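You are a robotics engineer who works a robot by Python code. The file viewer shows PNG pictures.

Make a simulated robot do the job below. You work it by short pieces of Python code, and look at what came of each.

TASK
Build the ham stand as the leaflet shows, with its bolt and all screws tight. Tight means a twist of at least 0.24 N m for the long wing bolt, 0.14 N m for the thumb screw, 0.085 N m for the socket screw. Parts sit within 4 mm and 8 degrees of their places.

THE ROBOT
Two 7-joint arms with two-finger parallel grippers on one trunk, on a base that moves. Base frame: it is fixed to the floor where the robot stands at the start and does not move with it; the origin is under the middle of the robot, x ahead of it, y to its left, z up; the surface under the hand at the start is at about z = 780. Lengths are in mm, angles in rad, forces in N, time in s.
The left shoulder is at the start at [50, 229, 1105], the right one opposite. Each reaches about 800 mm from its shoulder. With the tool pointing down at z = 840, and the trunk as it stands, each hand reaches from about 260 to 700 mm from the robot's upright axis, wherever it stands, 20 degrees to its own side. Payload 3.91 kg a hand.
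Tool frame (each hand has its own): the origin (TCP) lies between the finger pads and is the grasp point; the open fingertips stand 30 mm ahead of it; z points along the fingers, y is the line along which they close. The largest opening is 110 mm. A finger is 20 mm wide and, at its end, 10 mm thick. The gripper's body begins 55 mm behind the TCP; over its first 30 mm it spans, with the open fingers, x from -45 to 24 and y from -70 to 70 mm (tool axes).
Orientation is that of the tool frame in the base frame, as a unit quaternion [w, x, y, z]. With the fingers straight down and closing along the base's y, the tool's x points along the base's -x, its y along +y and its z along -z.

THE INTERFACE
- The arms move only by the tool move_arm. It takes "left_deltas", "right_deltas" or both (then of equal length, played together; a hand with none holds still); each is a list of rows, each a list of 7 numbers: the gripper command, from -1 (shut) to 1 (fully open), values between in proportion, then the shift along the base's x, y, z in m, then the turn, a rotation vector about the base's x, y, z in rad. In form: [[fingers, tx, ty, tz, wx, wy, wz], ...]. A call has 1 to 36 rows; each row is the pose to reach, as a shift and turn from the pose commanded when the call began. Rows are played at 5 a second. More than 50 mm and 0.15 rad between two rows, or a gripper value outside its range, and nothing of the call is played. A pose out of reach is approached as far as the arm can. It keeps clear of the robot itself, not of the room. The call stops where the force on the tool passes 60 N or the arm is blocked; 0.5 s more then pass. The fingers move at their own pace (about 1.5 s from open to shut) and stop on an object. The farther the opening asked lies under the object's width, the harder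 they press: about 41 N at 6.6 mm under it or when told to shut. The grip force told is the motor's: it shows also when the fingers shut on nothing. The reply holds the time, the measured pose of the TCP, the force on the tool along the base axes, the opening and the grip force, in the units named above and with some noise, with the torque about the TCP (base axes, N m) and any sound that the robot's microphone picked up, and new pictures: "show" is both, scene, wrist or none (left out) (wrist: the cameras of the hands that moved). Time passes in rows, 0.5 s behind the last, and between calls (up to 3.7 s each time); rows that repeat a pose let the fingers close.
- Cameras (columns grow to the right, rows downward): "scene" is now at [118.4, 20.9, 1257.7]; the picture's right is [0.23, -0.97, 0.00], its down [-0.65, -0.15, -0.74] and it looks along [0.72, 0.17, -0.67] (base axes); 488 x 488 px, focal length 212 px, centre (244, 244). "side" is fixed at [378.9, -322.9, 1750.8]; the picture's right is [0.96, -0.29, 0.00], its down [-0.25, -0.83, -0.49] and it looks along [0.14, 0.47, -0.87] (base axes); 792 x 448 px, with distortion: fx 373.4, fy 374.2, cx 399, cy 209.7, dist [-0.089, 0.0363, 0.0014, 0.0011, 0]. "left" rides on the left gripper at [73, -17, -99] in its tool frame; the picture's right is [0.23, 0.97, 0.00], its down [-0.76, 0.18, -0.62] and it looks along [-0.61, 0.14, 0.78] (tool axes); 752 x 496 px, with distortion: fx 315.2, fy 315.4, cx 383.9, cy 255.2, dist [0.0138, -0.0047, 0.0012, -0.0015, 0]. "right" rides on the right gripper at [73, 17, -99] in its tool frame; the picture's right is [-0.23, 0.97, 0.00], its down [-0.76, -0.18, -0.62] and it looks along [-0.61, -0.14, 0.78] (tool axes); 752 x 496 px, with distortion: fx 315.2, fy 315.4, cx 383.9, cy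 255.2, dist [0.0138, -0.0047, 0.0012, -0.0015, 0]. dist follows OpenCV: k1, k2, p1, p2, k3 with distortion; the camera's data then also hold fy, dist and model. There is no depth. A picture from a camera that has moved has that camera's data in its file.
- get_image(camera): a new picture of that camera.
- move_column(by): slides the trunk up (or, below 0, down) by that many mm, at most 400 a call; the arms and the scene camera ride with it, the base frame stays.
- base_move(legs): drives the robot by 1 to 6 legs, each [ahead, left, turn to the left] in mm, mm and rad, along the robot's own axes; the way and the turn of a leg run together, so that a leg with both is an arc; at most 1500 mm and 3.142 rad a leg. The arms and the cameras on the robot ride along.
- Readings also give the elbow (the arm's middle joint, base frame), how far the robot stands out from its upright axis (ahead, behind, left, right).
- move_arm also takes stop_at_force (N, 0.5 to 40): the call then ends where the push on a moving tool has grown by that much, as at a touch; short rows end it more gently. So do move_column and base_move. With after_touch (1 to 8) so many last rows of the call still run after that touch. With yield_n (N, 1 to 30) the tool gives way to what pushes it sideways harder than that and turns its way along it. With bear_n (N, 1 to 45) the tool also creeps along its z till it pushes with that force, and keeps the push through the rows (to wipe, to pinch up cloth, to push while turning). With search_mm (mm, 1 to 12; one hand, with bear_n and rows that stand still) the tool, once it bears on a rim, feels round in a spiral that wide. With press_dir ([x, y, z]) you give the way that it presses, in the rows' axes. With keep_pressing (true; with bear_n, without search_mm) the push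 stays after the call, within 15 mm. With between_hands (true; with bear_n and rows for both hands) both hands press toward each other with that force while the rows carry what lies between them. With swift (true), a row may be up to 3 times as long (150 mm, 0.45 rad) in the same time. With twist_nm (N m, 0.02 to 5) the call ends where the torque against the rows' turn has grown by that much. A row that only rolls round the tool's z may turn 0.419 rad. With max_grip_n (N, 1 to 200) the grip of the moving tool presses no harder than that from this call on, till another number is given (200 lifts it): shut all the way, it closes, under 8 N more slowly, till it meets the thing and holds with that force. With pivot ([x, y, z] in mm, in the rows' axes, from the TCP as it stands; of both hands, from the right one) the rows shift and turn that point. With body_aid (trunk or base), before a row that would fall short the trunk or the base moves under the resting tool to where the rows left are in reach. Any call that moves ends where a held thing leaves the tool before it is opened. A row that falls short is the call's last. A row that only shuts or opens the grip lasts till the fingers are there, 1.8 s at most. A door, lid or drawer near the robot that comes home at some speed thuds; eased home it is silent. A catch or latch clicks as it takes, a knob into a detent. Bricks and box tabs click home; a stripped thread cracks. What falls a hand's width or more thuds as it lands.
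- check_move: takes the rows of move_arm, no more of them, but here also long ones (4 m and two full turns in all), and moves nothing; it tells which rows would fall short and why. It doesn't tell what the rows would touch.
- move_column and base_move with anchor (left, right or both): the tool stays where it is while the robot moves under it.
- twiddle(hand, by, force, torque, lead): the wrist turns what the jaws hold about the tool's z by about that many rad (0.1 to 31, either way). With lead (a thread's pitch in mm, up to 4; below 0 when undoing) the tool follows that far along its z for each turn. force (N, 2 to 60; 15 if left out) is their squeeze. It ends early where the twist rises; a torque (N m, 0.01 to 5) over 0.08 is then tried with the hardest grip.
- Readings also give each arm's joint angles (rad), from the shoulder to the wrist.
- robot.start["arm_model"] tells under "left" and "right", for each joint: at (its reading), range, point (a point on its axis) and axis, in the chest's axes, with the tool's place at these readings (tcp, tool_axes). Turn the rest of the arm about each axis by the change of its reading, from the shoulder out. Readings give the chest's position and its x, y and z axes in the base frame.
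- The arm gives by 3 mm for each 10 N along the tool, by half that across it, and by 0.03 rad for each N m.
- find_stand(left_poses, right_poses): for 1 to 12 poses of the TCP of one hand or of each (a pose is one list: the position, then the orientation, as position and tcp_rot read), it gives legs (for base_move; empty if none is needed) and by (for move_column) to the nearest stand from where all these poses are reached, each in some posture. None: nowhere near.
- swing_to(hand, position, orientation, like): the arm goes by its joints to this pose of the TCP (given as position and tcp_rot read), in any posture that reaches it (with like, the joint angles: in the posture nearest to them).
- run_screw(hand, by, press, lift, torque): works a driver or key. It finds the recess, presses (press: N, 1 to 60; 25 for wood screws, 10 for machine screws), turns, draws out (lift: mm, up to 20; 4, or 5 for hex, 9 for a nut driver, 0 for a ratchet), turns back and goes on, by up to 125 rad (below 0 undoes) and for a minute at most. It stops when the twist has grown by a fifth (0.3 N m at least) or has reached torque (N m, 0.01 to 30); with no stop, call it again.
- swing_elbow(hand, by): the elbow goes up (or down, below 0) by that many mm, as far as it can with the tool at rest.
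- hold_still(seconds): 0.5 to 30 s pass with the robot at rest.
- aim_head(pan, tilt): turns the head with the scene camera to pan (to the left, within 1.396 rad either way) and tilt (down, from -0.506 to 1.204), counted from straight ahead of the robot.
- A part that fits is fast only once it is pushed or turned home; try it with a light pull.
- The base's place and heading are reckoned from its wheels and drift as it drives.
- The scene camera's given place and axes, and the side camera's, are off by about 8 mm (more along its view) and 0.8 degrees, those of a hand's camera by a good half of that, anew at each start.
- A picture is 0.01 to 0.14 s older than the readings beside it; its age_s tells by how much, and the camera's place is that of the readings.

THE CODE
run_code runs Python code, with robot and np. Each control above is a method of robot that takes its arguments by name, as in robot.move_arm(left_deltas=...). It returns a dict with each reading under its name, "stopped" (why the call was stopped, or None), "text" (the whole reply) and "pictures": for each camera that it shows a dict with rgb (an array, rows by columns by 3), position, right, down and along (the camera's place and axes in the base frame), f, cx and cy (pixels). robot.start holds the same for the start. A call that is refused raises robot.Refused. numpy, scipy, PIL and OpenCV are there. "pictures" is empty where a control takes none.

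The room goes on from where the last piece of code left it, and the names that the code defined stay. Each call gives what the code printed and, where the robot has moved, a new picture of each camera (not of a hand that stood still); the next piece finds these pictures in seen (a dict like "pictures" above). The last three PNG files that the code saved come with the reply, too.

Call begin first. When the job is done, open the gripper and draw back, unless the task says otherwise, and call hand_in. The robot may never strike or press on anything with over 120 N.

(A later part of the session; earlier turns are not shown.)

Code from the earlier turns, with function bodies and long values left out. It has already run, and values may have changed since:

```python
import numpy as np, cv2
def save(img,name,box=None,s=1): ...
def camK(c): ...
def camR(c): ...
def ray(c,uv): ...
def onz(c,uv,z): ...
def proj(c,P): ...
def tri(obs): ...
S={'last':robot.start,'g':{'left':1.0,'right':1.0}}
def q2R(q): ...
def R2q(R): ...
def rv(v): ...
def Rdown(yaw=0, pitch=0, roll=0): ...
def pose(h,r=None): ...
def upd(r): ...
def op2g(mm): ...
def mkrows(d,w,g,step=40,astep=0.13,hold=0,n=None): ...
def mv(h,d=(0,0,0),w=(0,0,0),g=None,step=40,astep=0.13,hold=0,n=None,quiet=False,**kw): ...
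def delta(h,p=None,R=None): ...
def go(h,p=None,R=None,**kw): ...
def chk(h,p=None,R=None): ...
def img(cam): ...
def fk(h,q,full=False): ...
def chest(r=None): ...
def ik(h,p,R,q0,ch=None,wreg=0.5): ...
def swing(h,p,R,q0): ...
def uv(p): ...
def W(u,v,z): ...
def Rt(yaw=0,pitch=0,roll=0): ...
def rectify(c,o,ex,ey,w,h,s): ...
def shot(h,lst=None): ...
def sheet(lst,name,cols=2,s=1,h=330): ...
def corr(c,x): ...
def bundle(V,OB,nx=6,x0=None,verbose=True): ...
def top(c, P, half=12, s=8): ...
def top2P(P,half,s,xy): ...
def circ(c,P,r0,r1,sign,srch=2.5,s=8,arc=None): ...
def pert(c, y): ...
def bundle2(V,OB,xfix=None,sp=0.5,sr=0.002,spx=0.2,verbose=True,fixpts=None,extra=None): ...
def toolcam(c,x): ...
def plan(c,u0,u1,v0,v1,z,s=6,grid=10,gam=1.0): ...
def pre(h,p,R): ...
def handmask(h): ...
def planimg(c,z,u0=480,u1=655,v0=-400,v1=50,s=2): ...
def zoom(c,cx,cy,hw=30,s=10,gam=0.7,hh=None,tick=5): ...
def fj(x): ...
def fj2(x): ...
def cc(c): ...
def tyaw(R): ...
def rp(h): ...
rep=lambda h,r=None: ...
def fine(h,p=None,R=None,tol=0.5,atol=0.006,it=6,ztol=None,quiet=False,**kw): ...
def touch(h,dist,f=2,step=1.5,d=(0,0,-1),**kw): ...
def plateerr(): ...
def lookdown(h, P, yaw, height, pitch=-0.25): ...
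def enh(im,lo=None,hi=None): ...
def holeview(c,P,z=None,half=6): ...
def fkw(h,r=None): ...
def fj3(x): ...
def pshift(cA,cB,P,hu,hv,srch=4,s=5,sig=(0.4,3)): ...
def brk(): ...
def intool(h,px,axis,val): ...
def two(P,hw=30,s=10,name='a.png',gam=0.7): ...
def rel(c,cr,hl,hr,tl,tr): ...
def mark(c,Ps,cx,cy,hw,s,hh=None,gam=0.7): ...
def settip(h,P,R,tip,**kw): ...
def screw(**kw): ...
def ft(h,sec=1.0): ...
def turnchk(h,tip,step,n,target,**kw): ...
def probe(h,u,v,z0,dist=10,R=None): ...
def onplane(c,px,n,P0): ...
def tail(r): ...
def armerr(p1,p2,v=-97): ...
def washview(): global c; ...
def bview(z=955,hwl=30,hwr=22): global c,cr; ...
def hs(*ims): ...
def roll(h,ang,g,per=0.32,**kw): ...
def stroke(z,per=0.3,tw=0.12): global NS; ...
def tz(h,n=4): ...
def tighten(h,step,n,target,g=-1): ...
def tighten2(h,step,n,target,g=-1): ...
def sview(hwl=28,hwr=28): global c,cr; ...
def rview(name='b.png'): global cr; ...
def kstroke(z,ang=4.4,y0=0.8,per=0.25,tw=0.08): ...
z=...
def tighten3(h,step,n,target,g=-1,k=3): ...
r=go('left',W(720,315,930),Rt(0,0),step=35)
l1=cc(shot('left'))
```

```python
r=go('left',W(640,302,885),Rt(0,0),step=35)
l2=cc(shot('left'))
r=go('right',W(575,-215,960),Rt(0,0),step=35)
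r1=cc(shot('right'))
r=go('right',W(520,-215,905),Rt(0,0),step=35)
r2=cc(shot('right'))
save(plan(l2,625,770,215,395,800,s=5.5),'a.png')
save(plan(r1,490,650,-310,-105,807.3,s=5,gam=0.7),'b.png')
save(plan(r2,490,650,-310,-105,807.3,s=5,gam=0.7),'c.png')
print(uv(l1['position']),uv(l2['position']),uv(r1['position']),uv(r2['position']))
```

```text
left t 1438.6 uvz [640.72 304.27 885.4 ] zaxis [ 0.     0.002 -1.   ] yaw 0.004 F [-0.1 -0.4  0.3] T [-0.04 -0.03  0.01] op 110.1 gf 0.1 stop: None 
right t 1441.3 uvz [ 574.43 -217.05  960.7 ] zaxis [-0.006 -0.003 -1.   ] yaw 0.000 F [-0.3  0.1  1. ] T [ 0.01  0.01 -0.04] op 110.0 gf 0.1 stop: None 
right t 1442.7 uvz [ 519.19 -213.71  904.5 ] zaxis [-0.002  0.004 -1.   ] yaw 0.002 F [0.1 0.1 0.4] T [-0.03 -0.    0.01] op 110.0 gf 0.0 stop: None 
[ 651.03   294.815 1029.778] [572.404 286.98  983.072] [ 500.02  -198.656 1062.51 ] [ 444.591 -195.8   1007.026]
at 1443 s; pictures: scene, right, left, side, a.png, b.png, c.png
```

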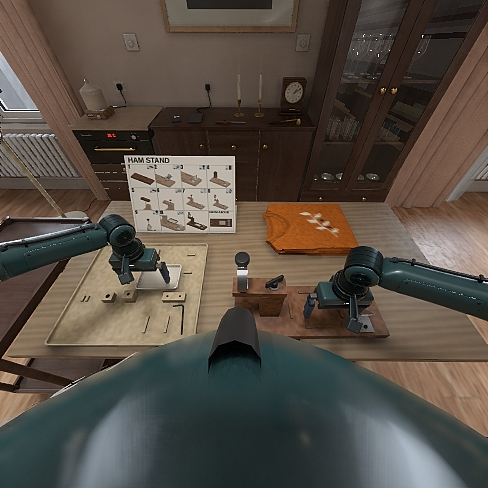

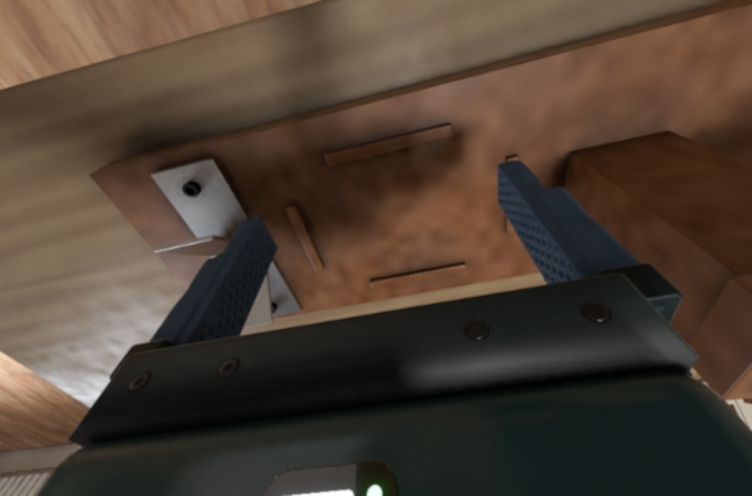

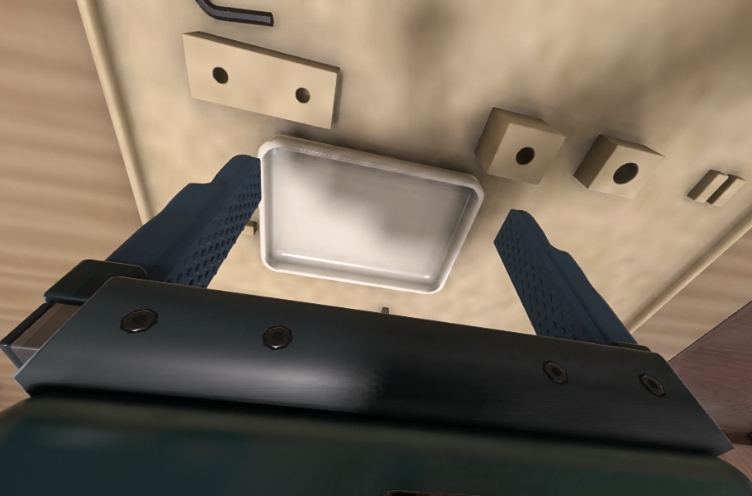

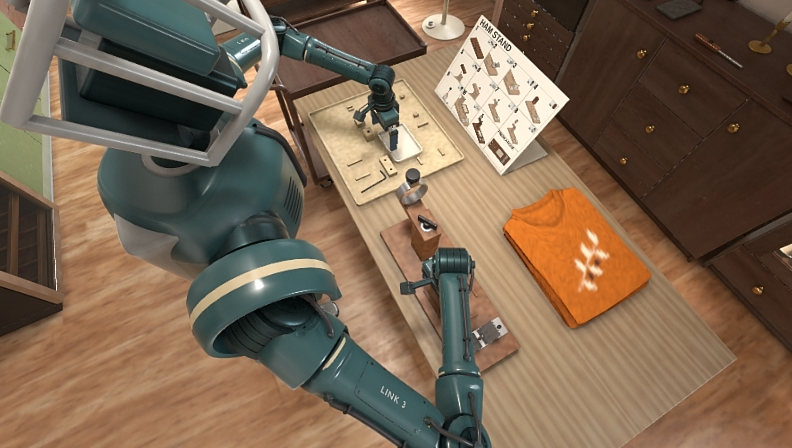

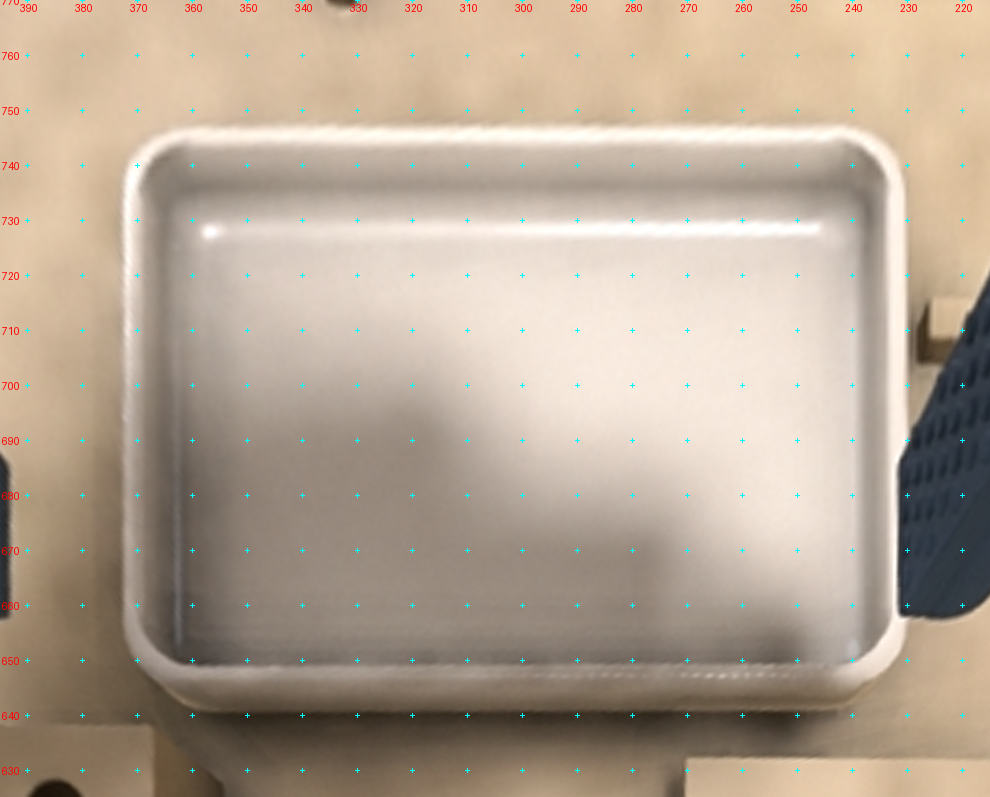

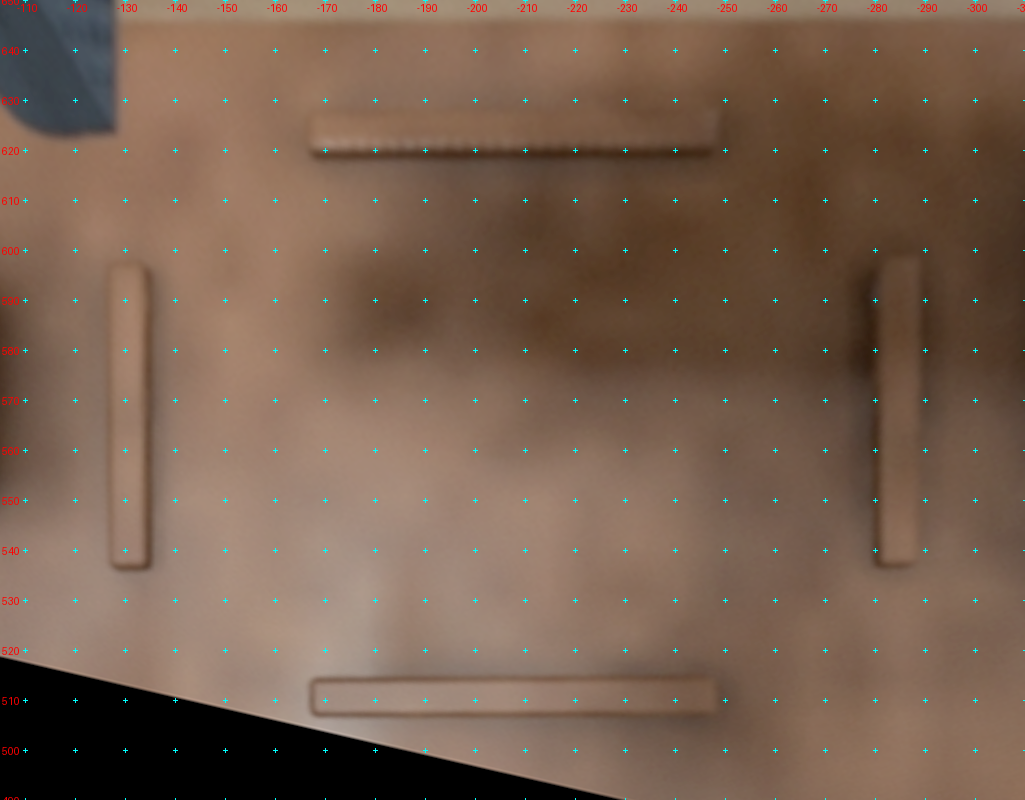

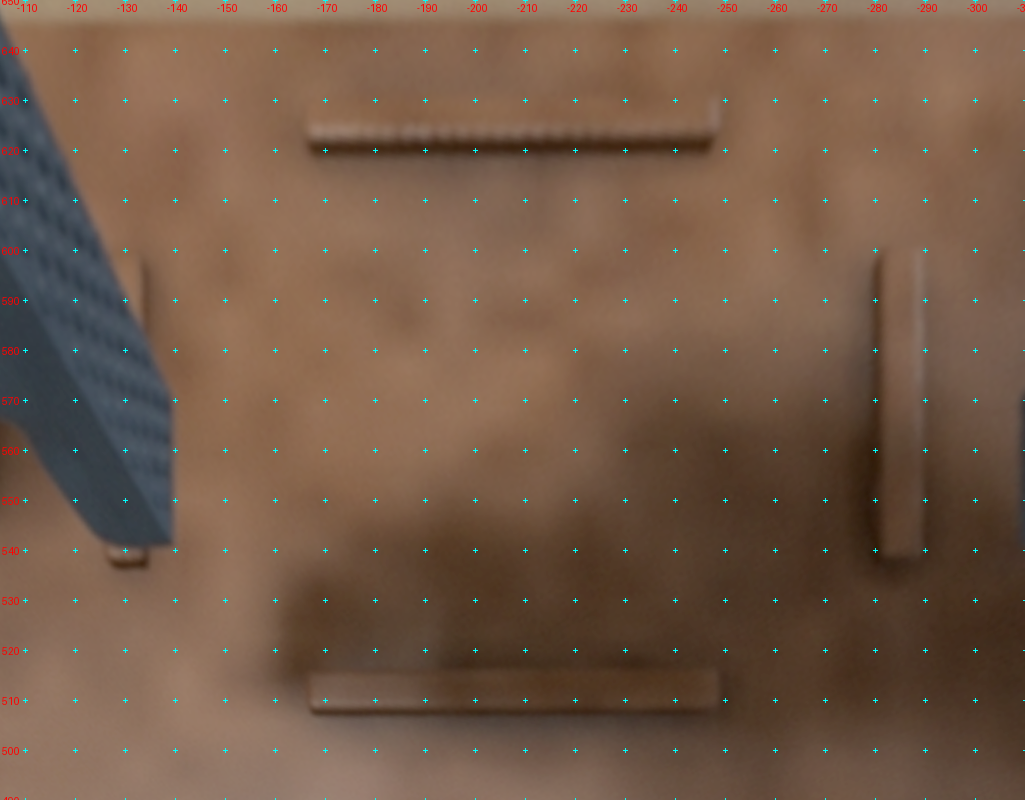

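```python
r=go('right',W(540,-260,1060),Rt(0.3,0),step=35)
r=go('left',W(695,301,900),Rt(np.pi/2,0),astep=0.14)
print(r['left_joint angles'],uv(np.array(r['left_elbow'])))
for sh in [200,250,289]:
    print(sh,pre('left',W(567,-207+sh,845),Rt(np.pi/2,0)))
print(r['robot x, y, heading'],uv(np.array(r['robot x, y, heading'][:2]+[0])))
l=cc(shot('left'))
save(plan(l,625,770,215,395,802,s=5.5),'a.png')
```

```text
right t 1444.7 uvz [ 541.59 -260.28 1060.  ] zaxis [ 0.01   0.002 -1.   ] yaw 0.293 F [-0.7 -0.2 -0.3] T [0.02 0.01 0.02] op 110.0 gf 0.0 stop: None 
left t 1447.4 uvz [695.25 300.46 899.2 ] zaxis [-0.011 -0.006 -1.   ] yaw 1.566 F [ 0.7  0.8 -0.5] T [-0.02 -0.01  0.01] op 110.1 gf 0.1 stop: None 
[1.038, 0.77, -1.328, 1.34, 1.244, -1.356, 2.142] [ 443.106  444.325 1160.7  ]
200 (array([ 0.879,  0.166, -1.477,  1.446,  0.897, -1.459,  2.869]), np.float64(0.0013212147163938327))
250 (array([ 0.864,  0.318, -1.46 ,  1.57 ,  0.9  , -1.453,  2.838]), np.float64(0.0013486594443859667))
289 (array([ 0.853,  0.434, -1.446,  1.647,  0.908, -1.436,  2.802]), np.float64(0.0013636168706011587))
[174.4, 54.8, 0.187] [181.811  19.06    0.   ]
at 1448 s; pictures: scene, right, left, side, a.png
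```

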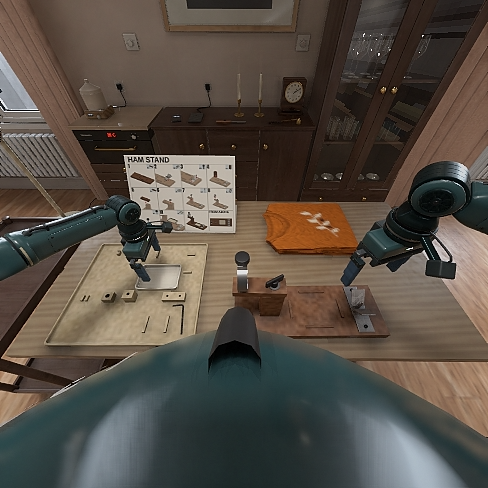

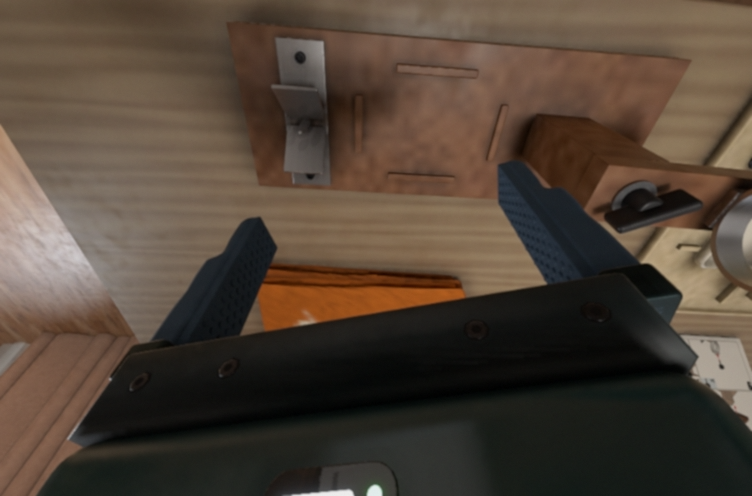

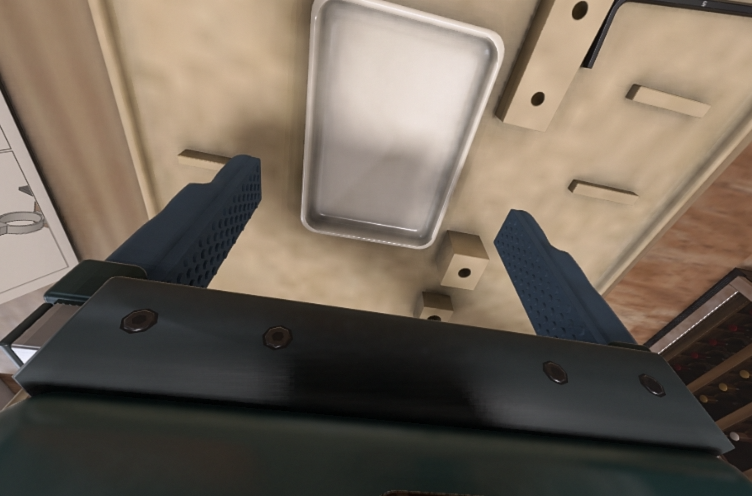

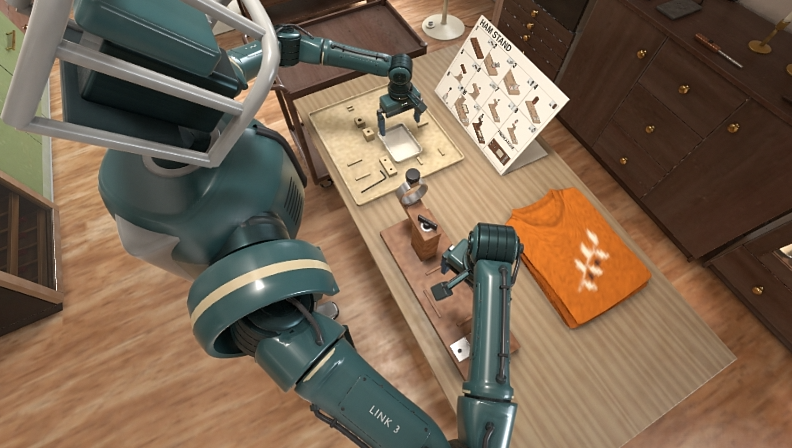

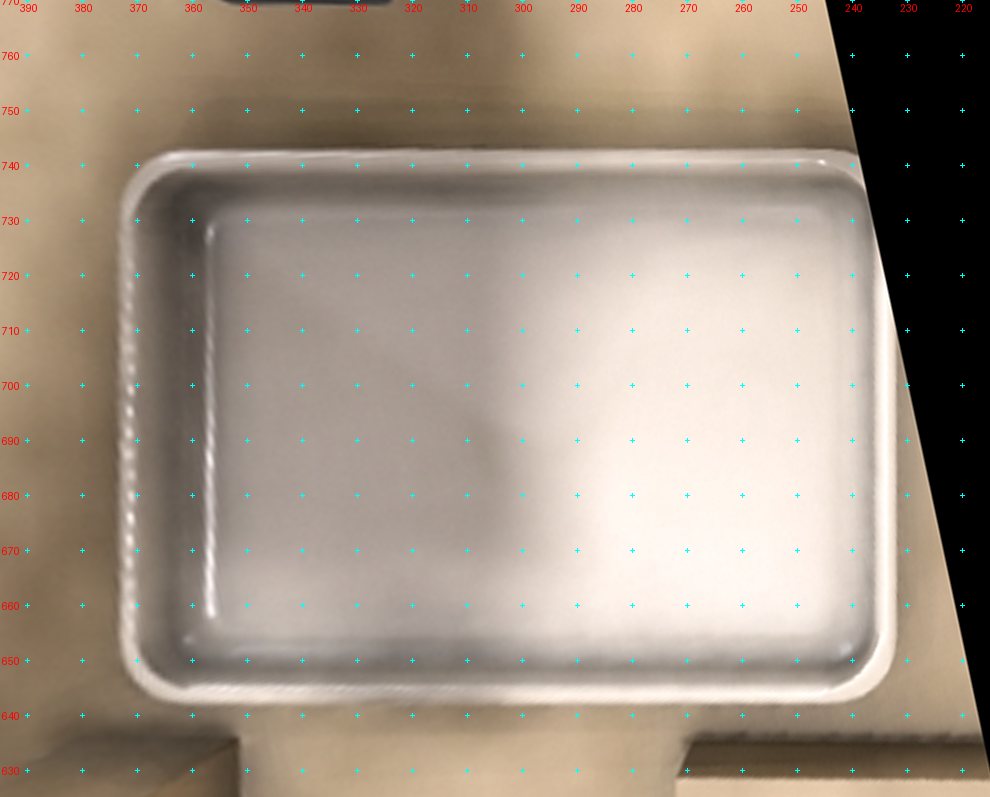

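```python
Rd=Rt(np.pi/2,0)
r=fine('left',W(693.8,302,840),Rd,tol=0.8,it=4)
l=cc(shot('left'))
save(plan(l,620,770,235,385,802,s=6),'a.png')
p=pose('left')[0]
save(plan(l,620,770,270,340,p[2]-30,s=6),'b.png')
```

```text
left t 1450.2 uvz [692.92 301.55 840.1 ] zaxis [ 0.002  0.001 -1.   ] yaw 1.573 F [-0.2 -0.4  0.5] T [-0.03 -0.    0.  ] op 110.1 gf 0.1 stop: None
at 1451 s; pictures: scene, left, side, a.png, b.png
```

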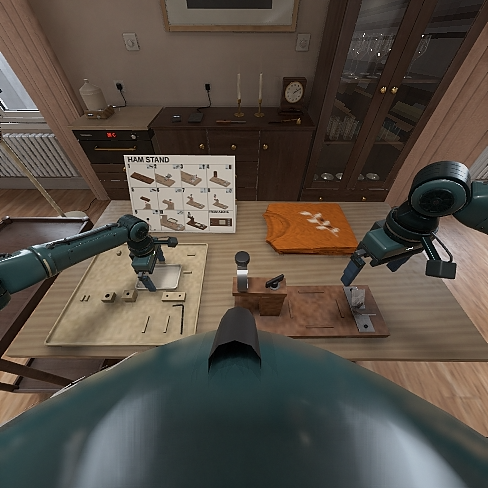

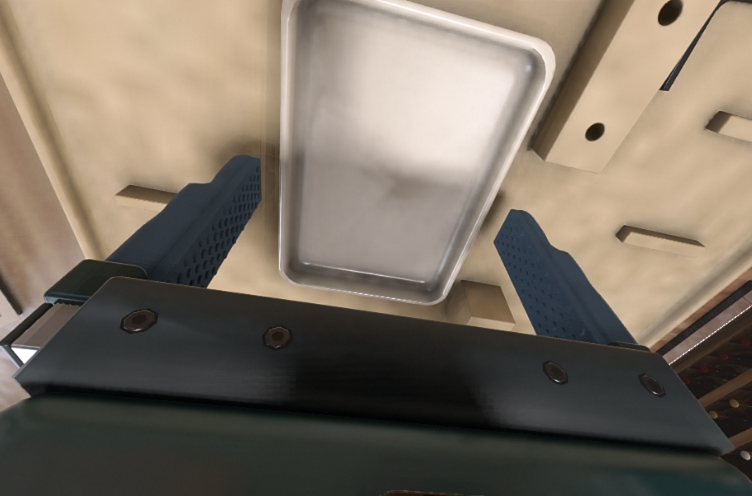

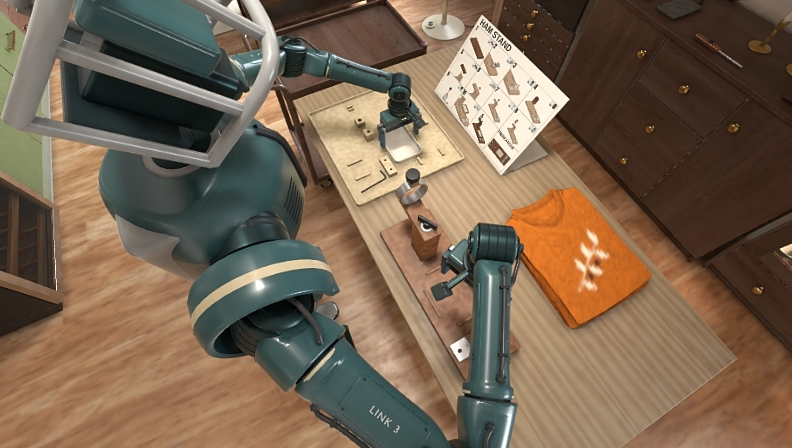

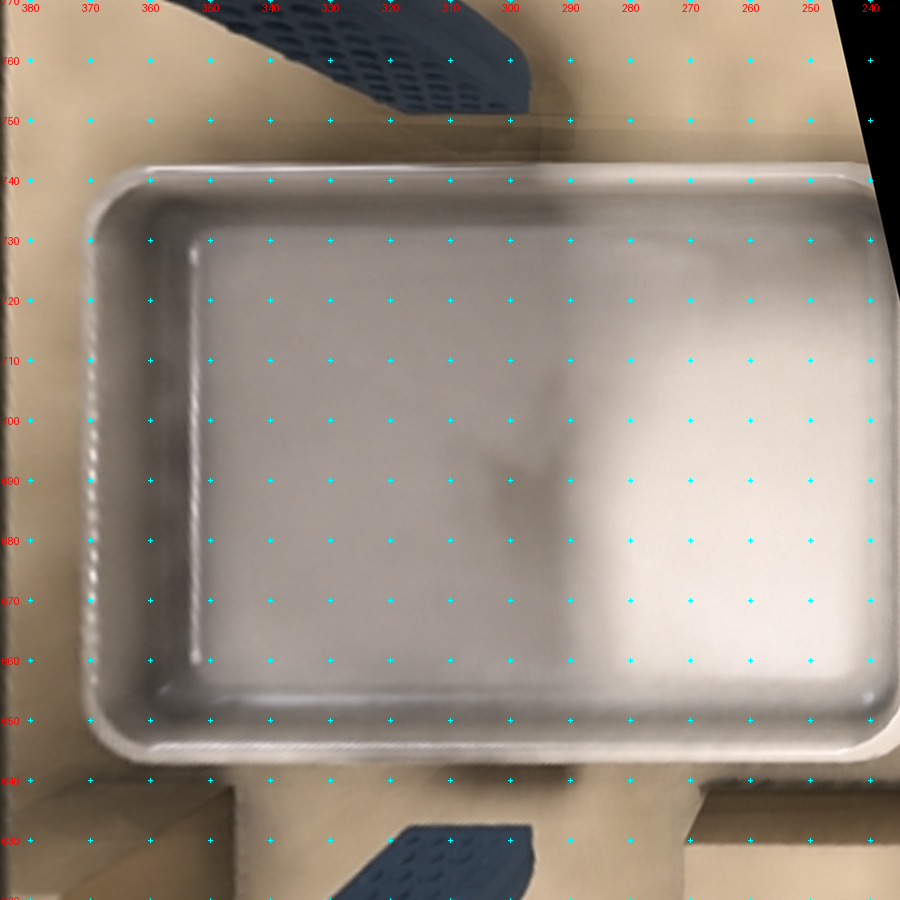

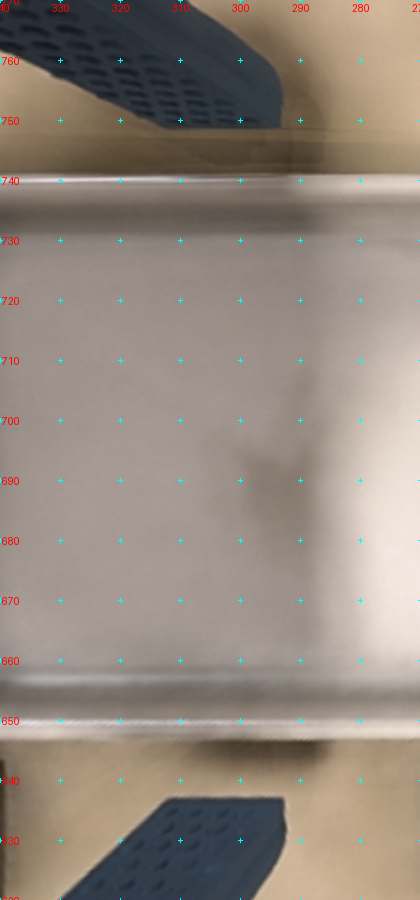

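```python
r=go('left',W(693.2,301,822.8),Rd,stop_at_force=4,step=5)
r=mv('left',g=-1,hold=6,max_grip_n=28)
r=mv('left',d=(0,0,25),step=5)
l=cc(shot('left'))
print(ft('left',1.0))
p=pose('left')[0]
save(plan(l,620,770,235,385,p[2]-21,s=6),'a.png')
```

```text
left t 1451.9 uvz [694.1 300.8 823.9] zaxis [ 0.002  0.001 -1.   ] yaw 1.573 F [-1.  1. -1.] T [ 0.02 -0.01 -0.01] op 110.1 gf 0.1 stop: None 
left t 1454.1 uvz [694.   300.82 823.9 ] zaxis [ 0.002  0.001 -1.   ] yaw 1.573 F [-0.4  0.1  0.1] T [-0.06  0.03 -0.01] op 99.5 gf 27.6 stop: None 
left t 1455.4 uvz [695.41 300.74 846.4 ] zaxis [ 0.002  0.001 -1.   ] yaw 1.573 F [-0.1 -0.1 -1.2] T [ 0.04 -0.03  0.01] op 99.5 gf 27.3 stop: None 
(array([-0.019,  0.157, -2.45 ]), array([0.022, 0.006, 0.025]))
at 1457 s; pictures: scene, left, side, a.png
```

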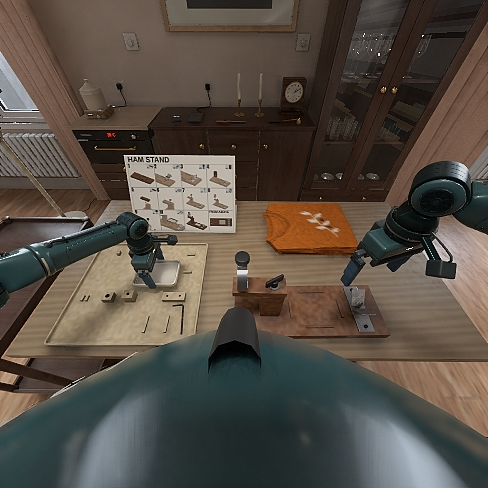

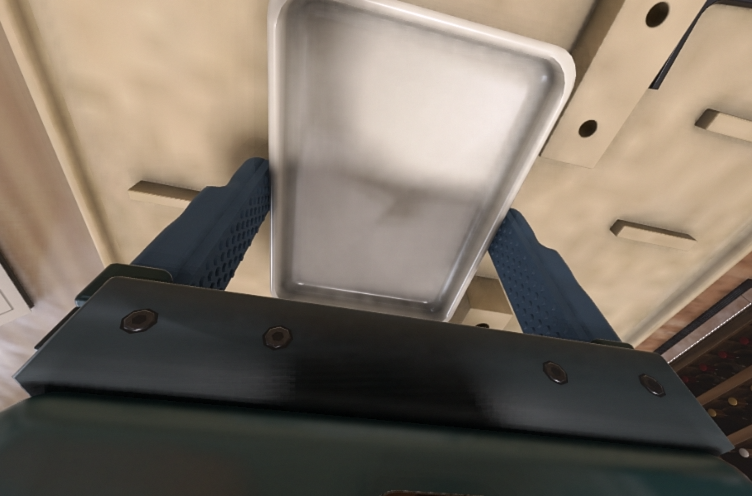

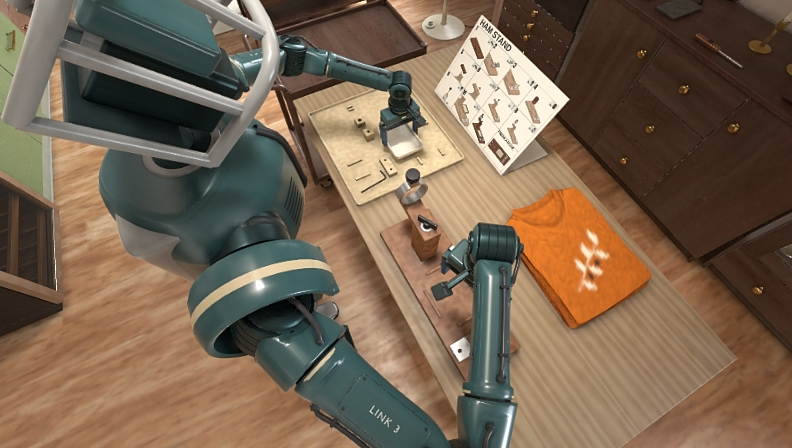

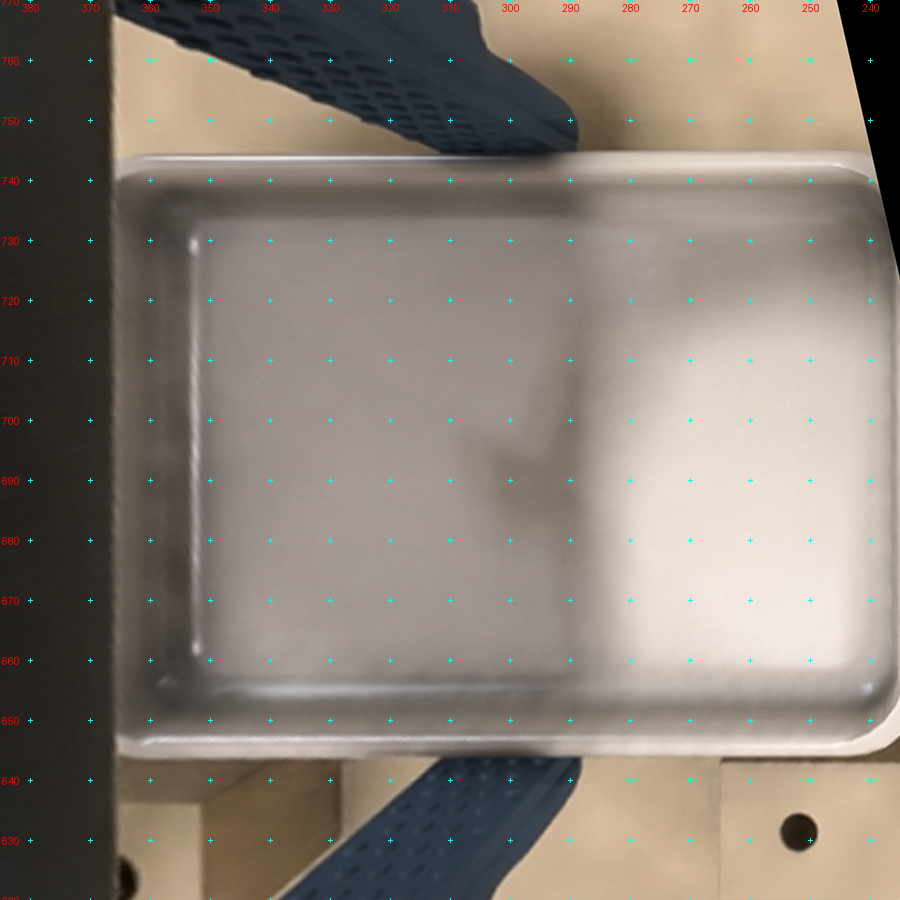

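```python
r=go('left',W(715,260,1030),Rd,step=25)
print(r['left_joint angles'],uv(np.array(r['left_elbow'])))
r=robot.base_move(legs=[[0,-280,0]],stop_at_force=15); upd(r)
rp('left');rp('right')
print(r['stopped'],r['robot x, y, heading'],uv(np.array(r['robot x, y, heading'][:2]+[0])),uv(np.array(r['left_elbow'])))
```

```text
left t 1459.0 uvz [ 712.21  259.78 1030.2 ] zaxis [ 0.002  0.004 -1.   ] yaw 1.563 F [-0.4 -0.5 -1.6] T [ 0.01  0.05 -0.01] op 99.5 gf 27.6 stop: None 
[1.265, 0.735, -1.276, 1.456, 1.333, -1.628, 2.257] [ 467.6    436.299 1208.9  ]
left t 1465.1 uvz [ 708.97  -26.48 1030.3 ] zaxis [ 0.002  0.001 -1.   ] yaw 1.558 F [ 0.4  0.8 -1.4] T [0.03 0.05 0.  ] op 99.5 gf 27.9 stop: None 
right t 1465.1 uvz [ 533.15 -547.02 1060.4 ] zaxis [ 0.01   0.002 -1.   ] yaw 0.291 F [-1.1 -0.9  0. ] T [ 0.02  0.04 -0.01] op 110.0 gf 0.1 stop: None 
None [222.5, -228.2, 0.178] [ 172.728 -267.855    0.   ] [ 465.466  151.445 1207.5  ]
at 1465 s; pictures: scene, right, left, side
```

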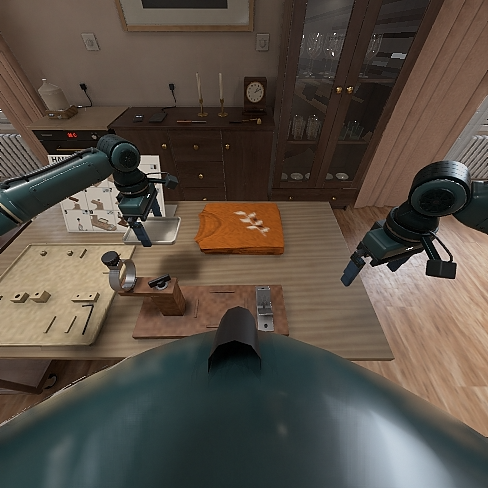

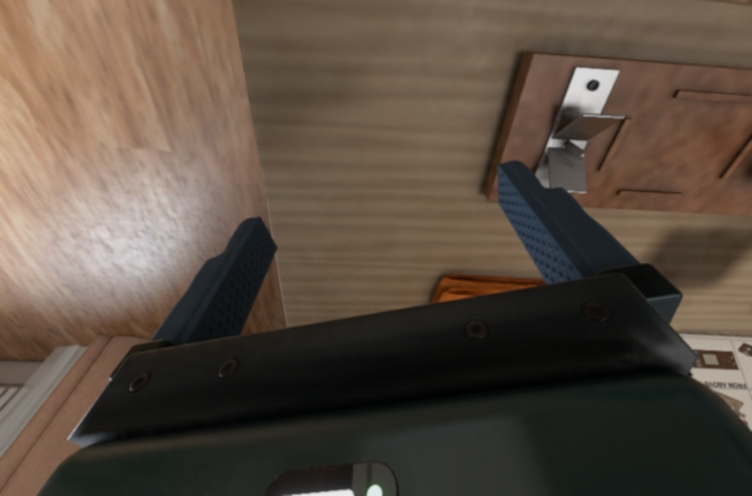

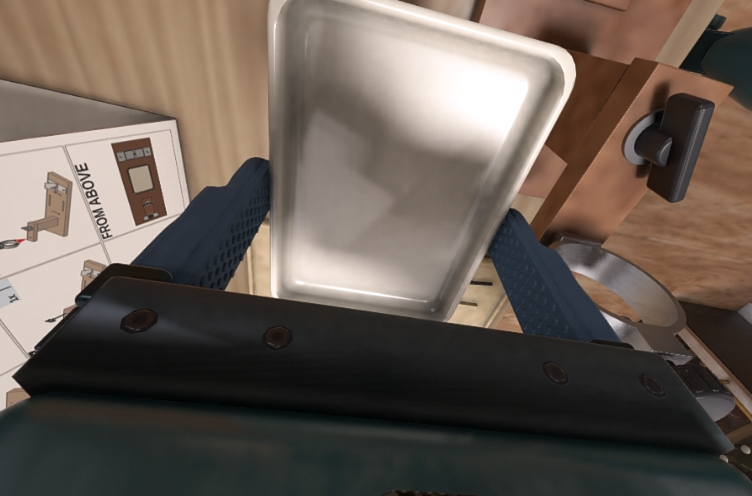

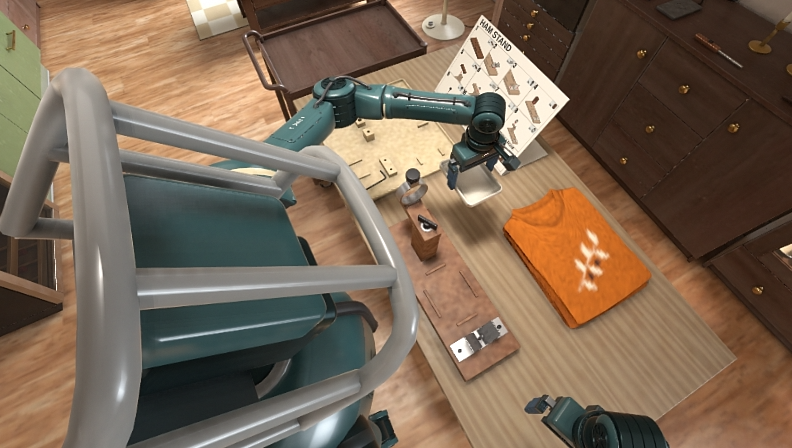

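```python
def clear():
    e=uv(np.array(S['last']['left_elbow'])); p,R=pose('left')[:2]; w=uv(p-R[:,2]*190)
    out=[]
    for P in [np.array([569,14,1055.]),np.array([531,14,995.]),np.array([567,-66,970.])]:
        t=np.clip(np.dot(P-e,w-e)/np.dot(w-e,w-e),0,1); out.append(round(np.linalg.norm(e+t*(w-e)-P)))
    print('elbow',e,'clear',out,'q',S['last']['left_joint angles'])
r=go('left',W(690,-212,1030),Rd,step=25); clear()
r=go('right',W(530,-420,940),Rt(1.35,0.3),step=30)
cr=cc(shot('right'))
save(plan(cr,490,650,-310,-105,807.3,s=5,gam=0.7),'b.png')
```

```text
left t 1467.2 uvz [ 688.39 -212.6  1030.5 ] zaxis [ 0.002  0.001 -1.   ] yaw 1.568 F [-0.3 -0.5 -1.4] T [ 0.04 -0.02  0.01] op 99.5 gf 28.0 stop: None 
elbow [ 519.255   36.263 1194.4  ] clear [146, 201, 234] q [1.285, 0.318, -1.312, 1.386, 1.267, -1.679, 2.604]
right t 1469.4 uvz [ 531.09 -420.29  938.7 ] zaxis [ 0.063  0.287 -0.956] yaw 1.356 F [-0.7 -0.3  0.8] T [ 0.01 -0.01  0.  ] op 110.0 gf 0.1 stop: None
at 1470 s; pictures: scene, right, left, side, b.png
```

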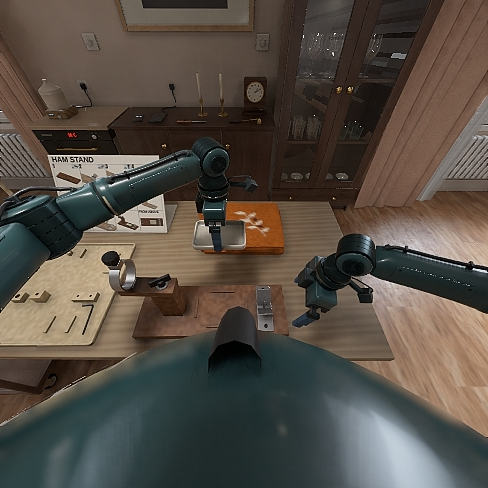

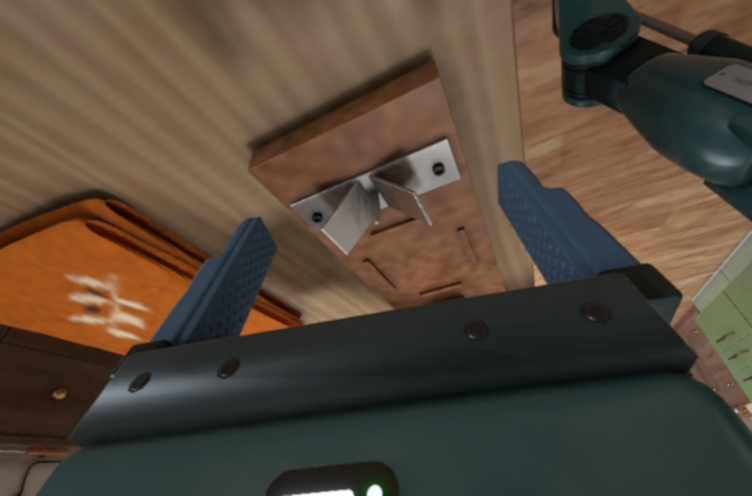

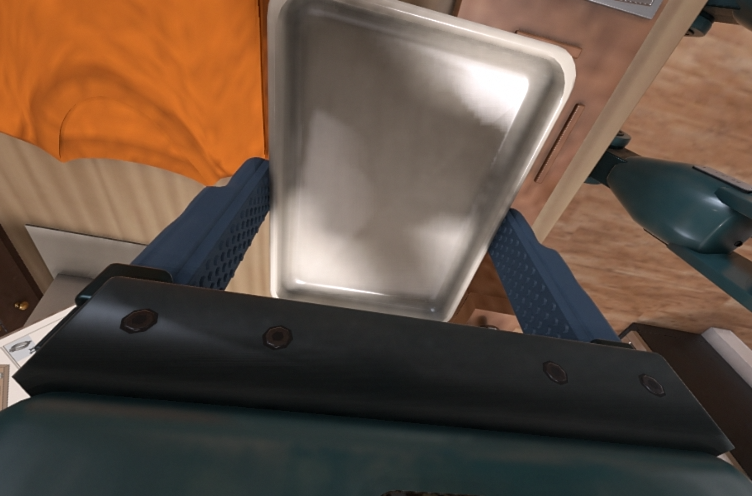

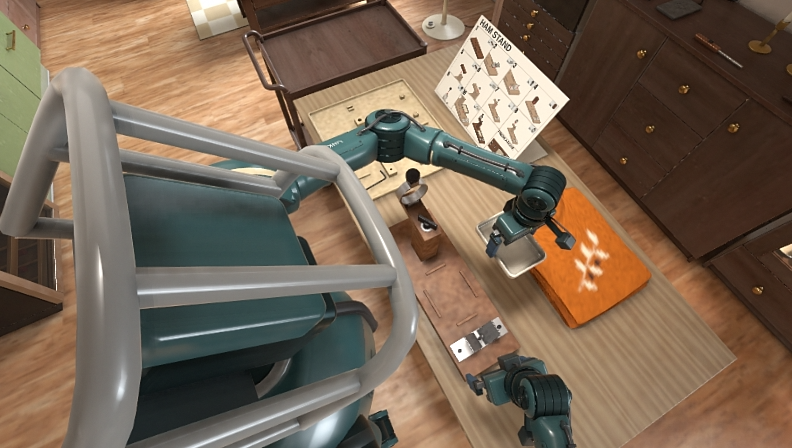

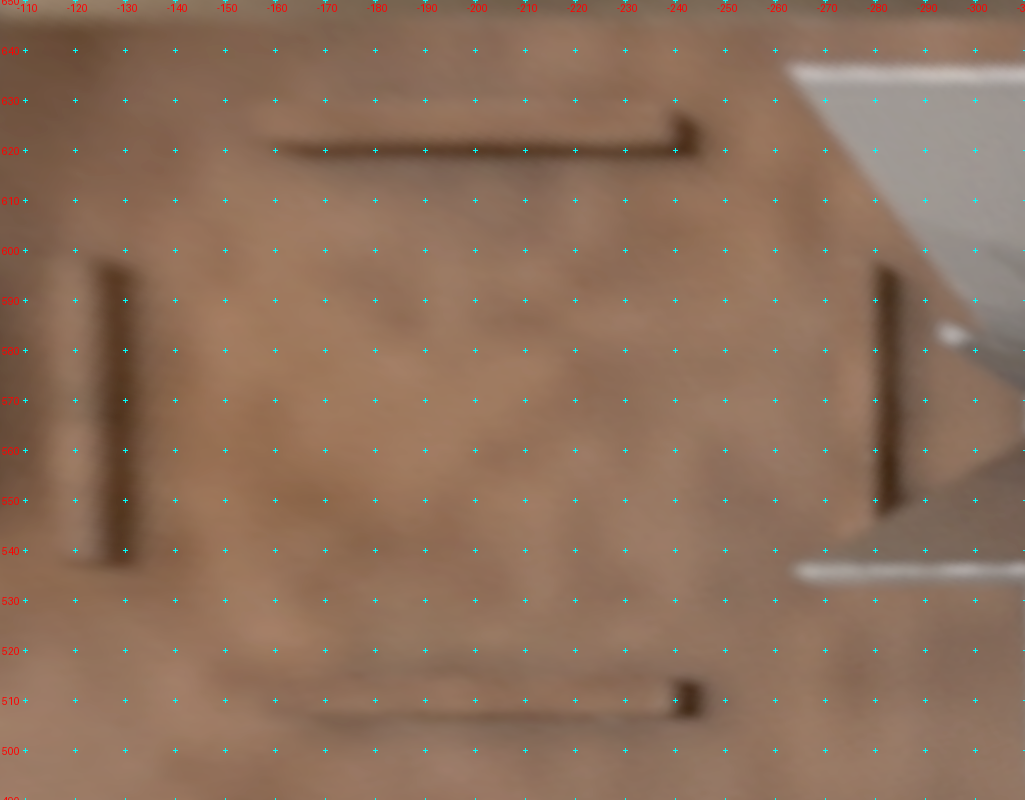

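```python
r=go('left',W(567,-209,1010),Rd,step=25); clear()
r=go('left',W(567,-208,940),Rd,step=25,stop_at_force=8); clear()
```

```text
left t 1471.3 uvz [ 567.79 -207.03 1010.6 ] zaxis [-0.001  0.002 -1.   ] yaw 1.578 F [ 0.7  0.1 -1.9] T [0.01 0.03 0.01] op 99.5 gf 27.7 stop: None 
elbow [ 489.876   81.093 1164.3  ] clear [133, 179, 215] q [1.152, 0.476, -1.346, 1.901, 1.227, -1.71, 2.955]
left t 1474.5 uvz [ 569.14 -207.91  938.1 ] zaxis [-0.001  0.002 -1.   ] yaw 1.566 F [ 0.2 -1.5 -1.9] T [-0.   -0.02 -0.01] op 99.5 gf 27.8 stop: None 
elbow [ 480.24    78.863 1139.3  ] clear [104, 144, 168] q [1.052, 0.466, -1.438, 1.81, 1.101, -1.574, 2.901]
at 1474 s; pictures: scene, left, side
```

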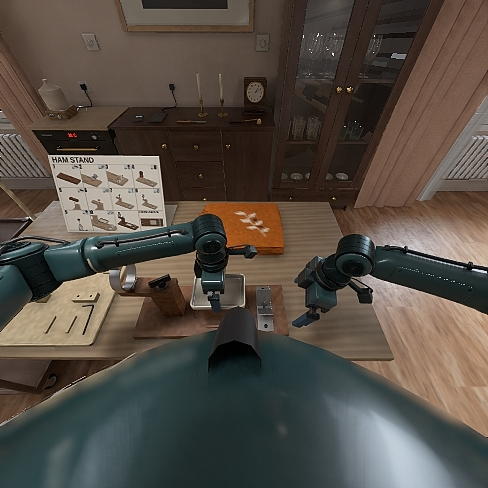

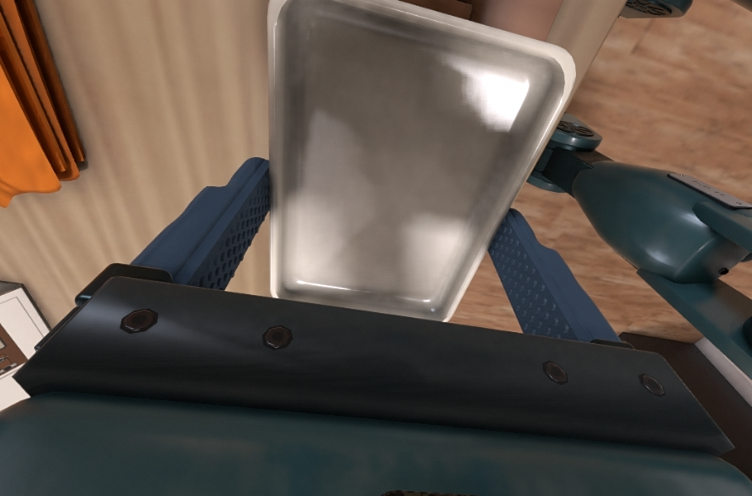

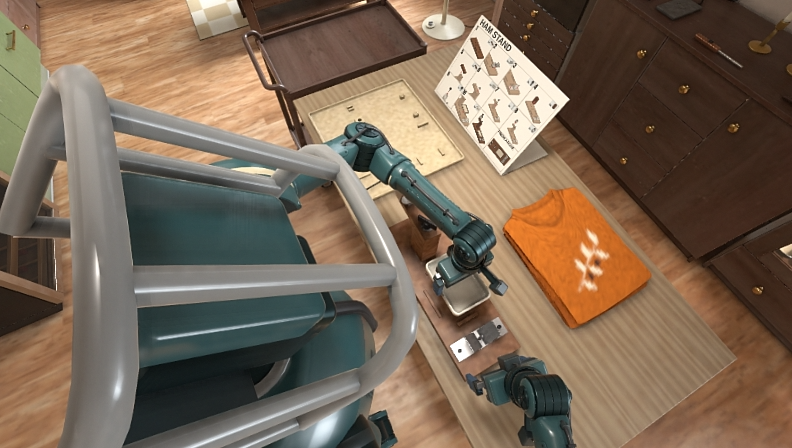

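```python
r=robot.swing_elbow(hand='left',by=110); upd(r); rp('left'); clear()
r=go('left',W(567,-207.5,900),Rd,step=15,stop_at_force=8); clear()
```

```text
left t 1475.7 uvz [ 568.65 -208.33  938.2 ] zaxis [-0.004 -0.001 -1.   ] yaw 1.566 F [ 1.   0.8 -1. ] T [-0.01  0.01  0.04] op 99.5 gf 27.4 stop: None 
elbow [ 512.918   72.953 1216.1  ] clear [141, 194, 194] q [1.374, 0.449, -1.815, 1.812, 1.314, -1.3, 3.007]
left t 1477.6 uvz [ 564.08 -206.69  900.4 ] zaxis [ 0.004  0.001 -1.   ] yaw 1.565 F [ 0.7 -0.4 -1.6] T [-0.05 -0.01  0.  ] op 99.5 gf 27.8 stop: None 
elbow [ 509.846   68.372 1192.1  ] clear [117, 166, 163] q [1.3, 0.435, -1.847, 1.765, 1.232, -1.248, 3.009]
at 1478 s; pictures: scene, left, side
```

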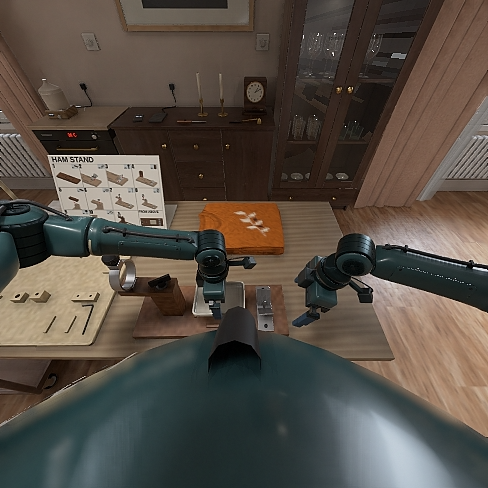

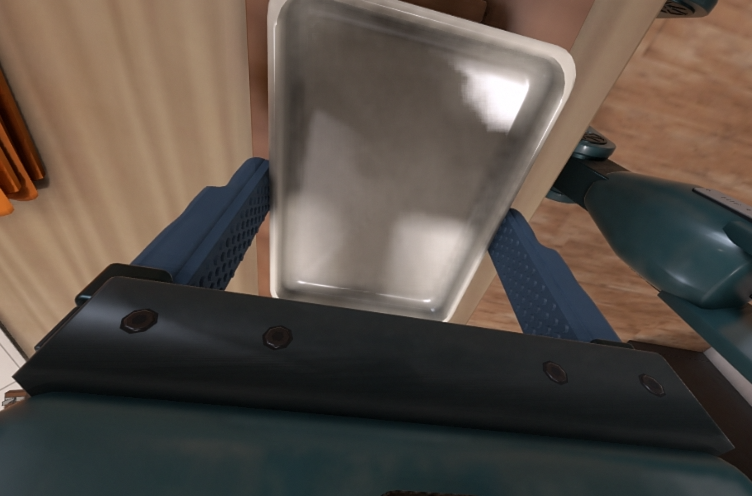

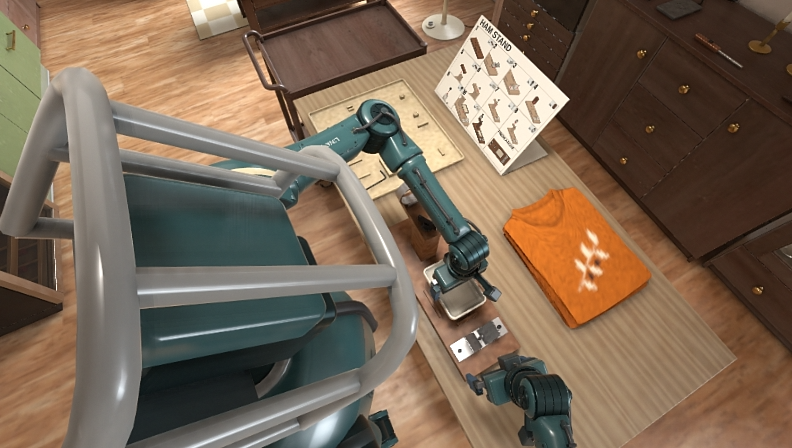

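```python
r=mv('left',d=(0,0,25),step=15)
r=robot.base_move(legs=[[-90,0,0]],anchor='both'); upd(r); rp('left'); rp('right'); clear()
print(r['stopped'],uv(np.array(r['robot x, y, heading'][:2]+[0])))
```

```text
left t 1478.4 uvz [ 563.37 -207.15  925.7 ] zaxis [ 0.004  0.001 -1.   ] yaw 1.565 F [ 0.8 -0.9 -2.5] T [-0.02  0.02 -0.02] op 99.5 gf 27.5 stop: None 
left t 1480.9 uvz [ 564.9  -207.67  925.  ] zaxis [ 0.004  0.001 -1.   ] yaw 1.566 F [ 0.7 -0.2 -2.1] T [-0.04  0.02 -0.01] op 99.5 gf 27.4 stop: None 
right t 1480.9 uvz [ 531.91 -420.25  938.7 ] zaxis [ 0.064  0.287 -0.956] yaw 1.352 F [-0.2 -0.2 -0.2] T [-0.05  0.02  0.03] op 110.0 gf 0.1 stop: None 
elbow [ 425.556   46.175 1195.7  ] clear [156, 189, 187] q [1.309, 0.354, -1.714, 1.435, 1.347, -1.309, 2.714]
None [  86.018 -263.236    0.   ]
at 1481 s; pictures: scene, left, side
```

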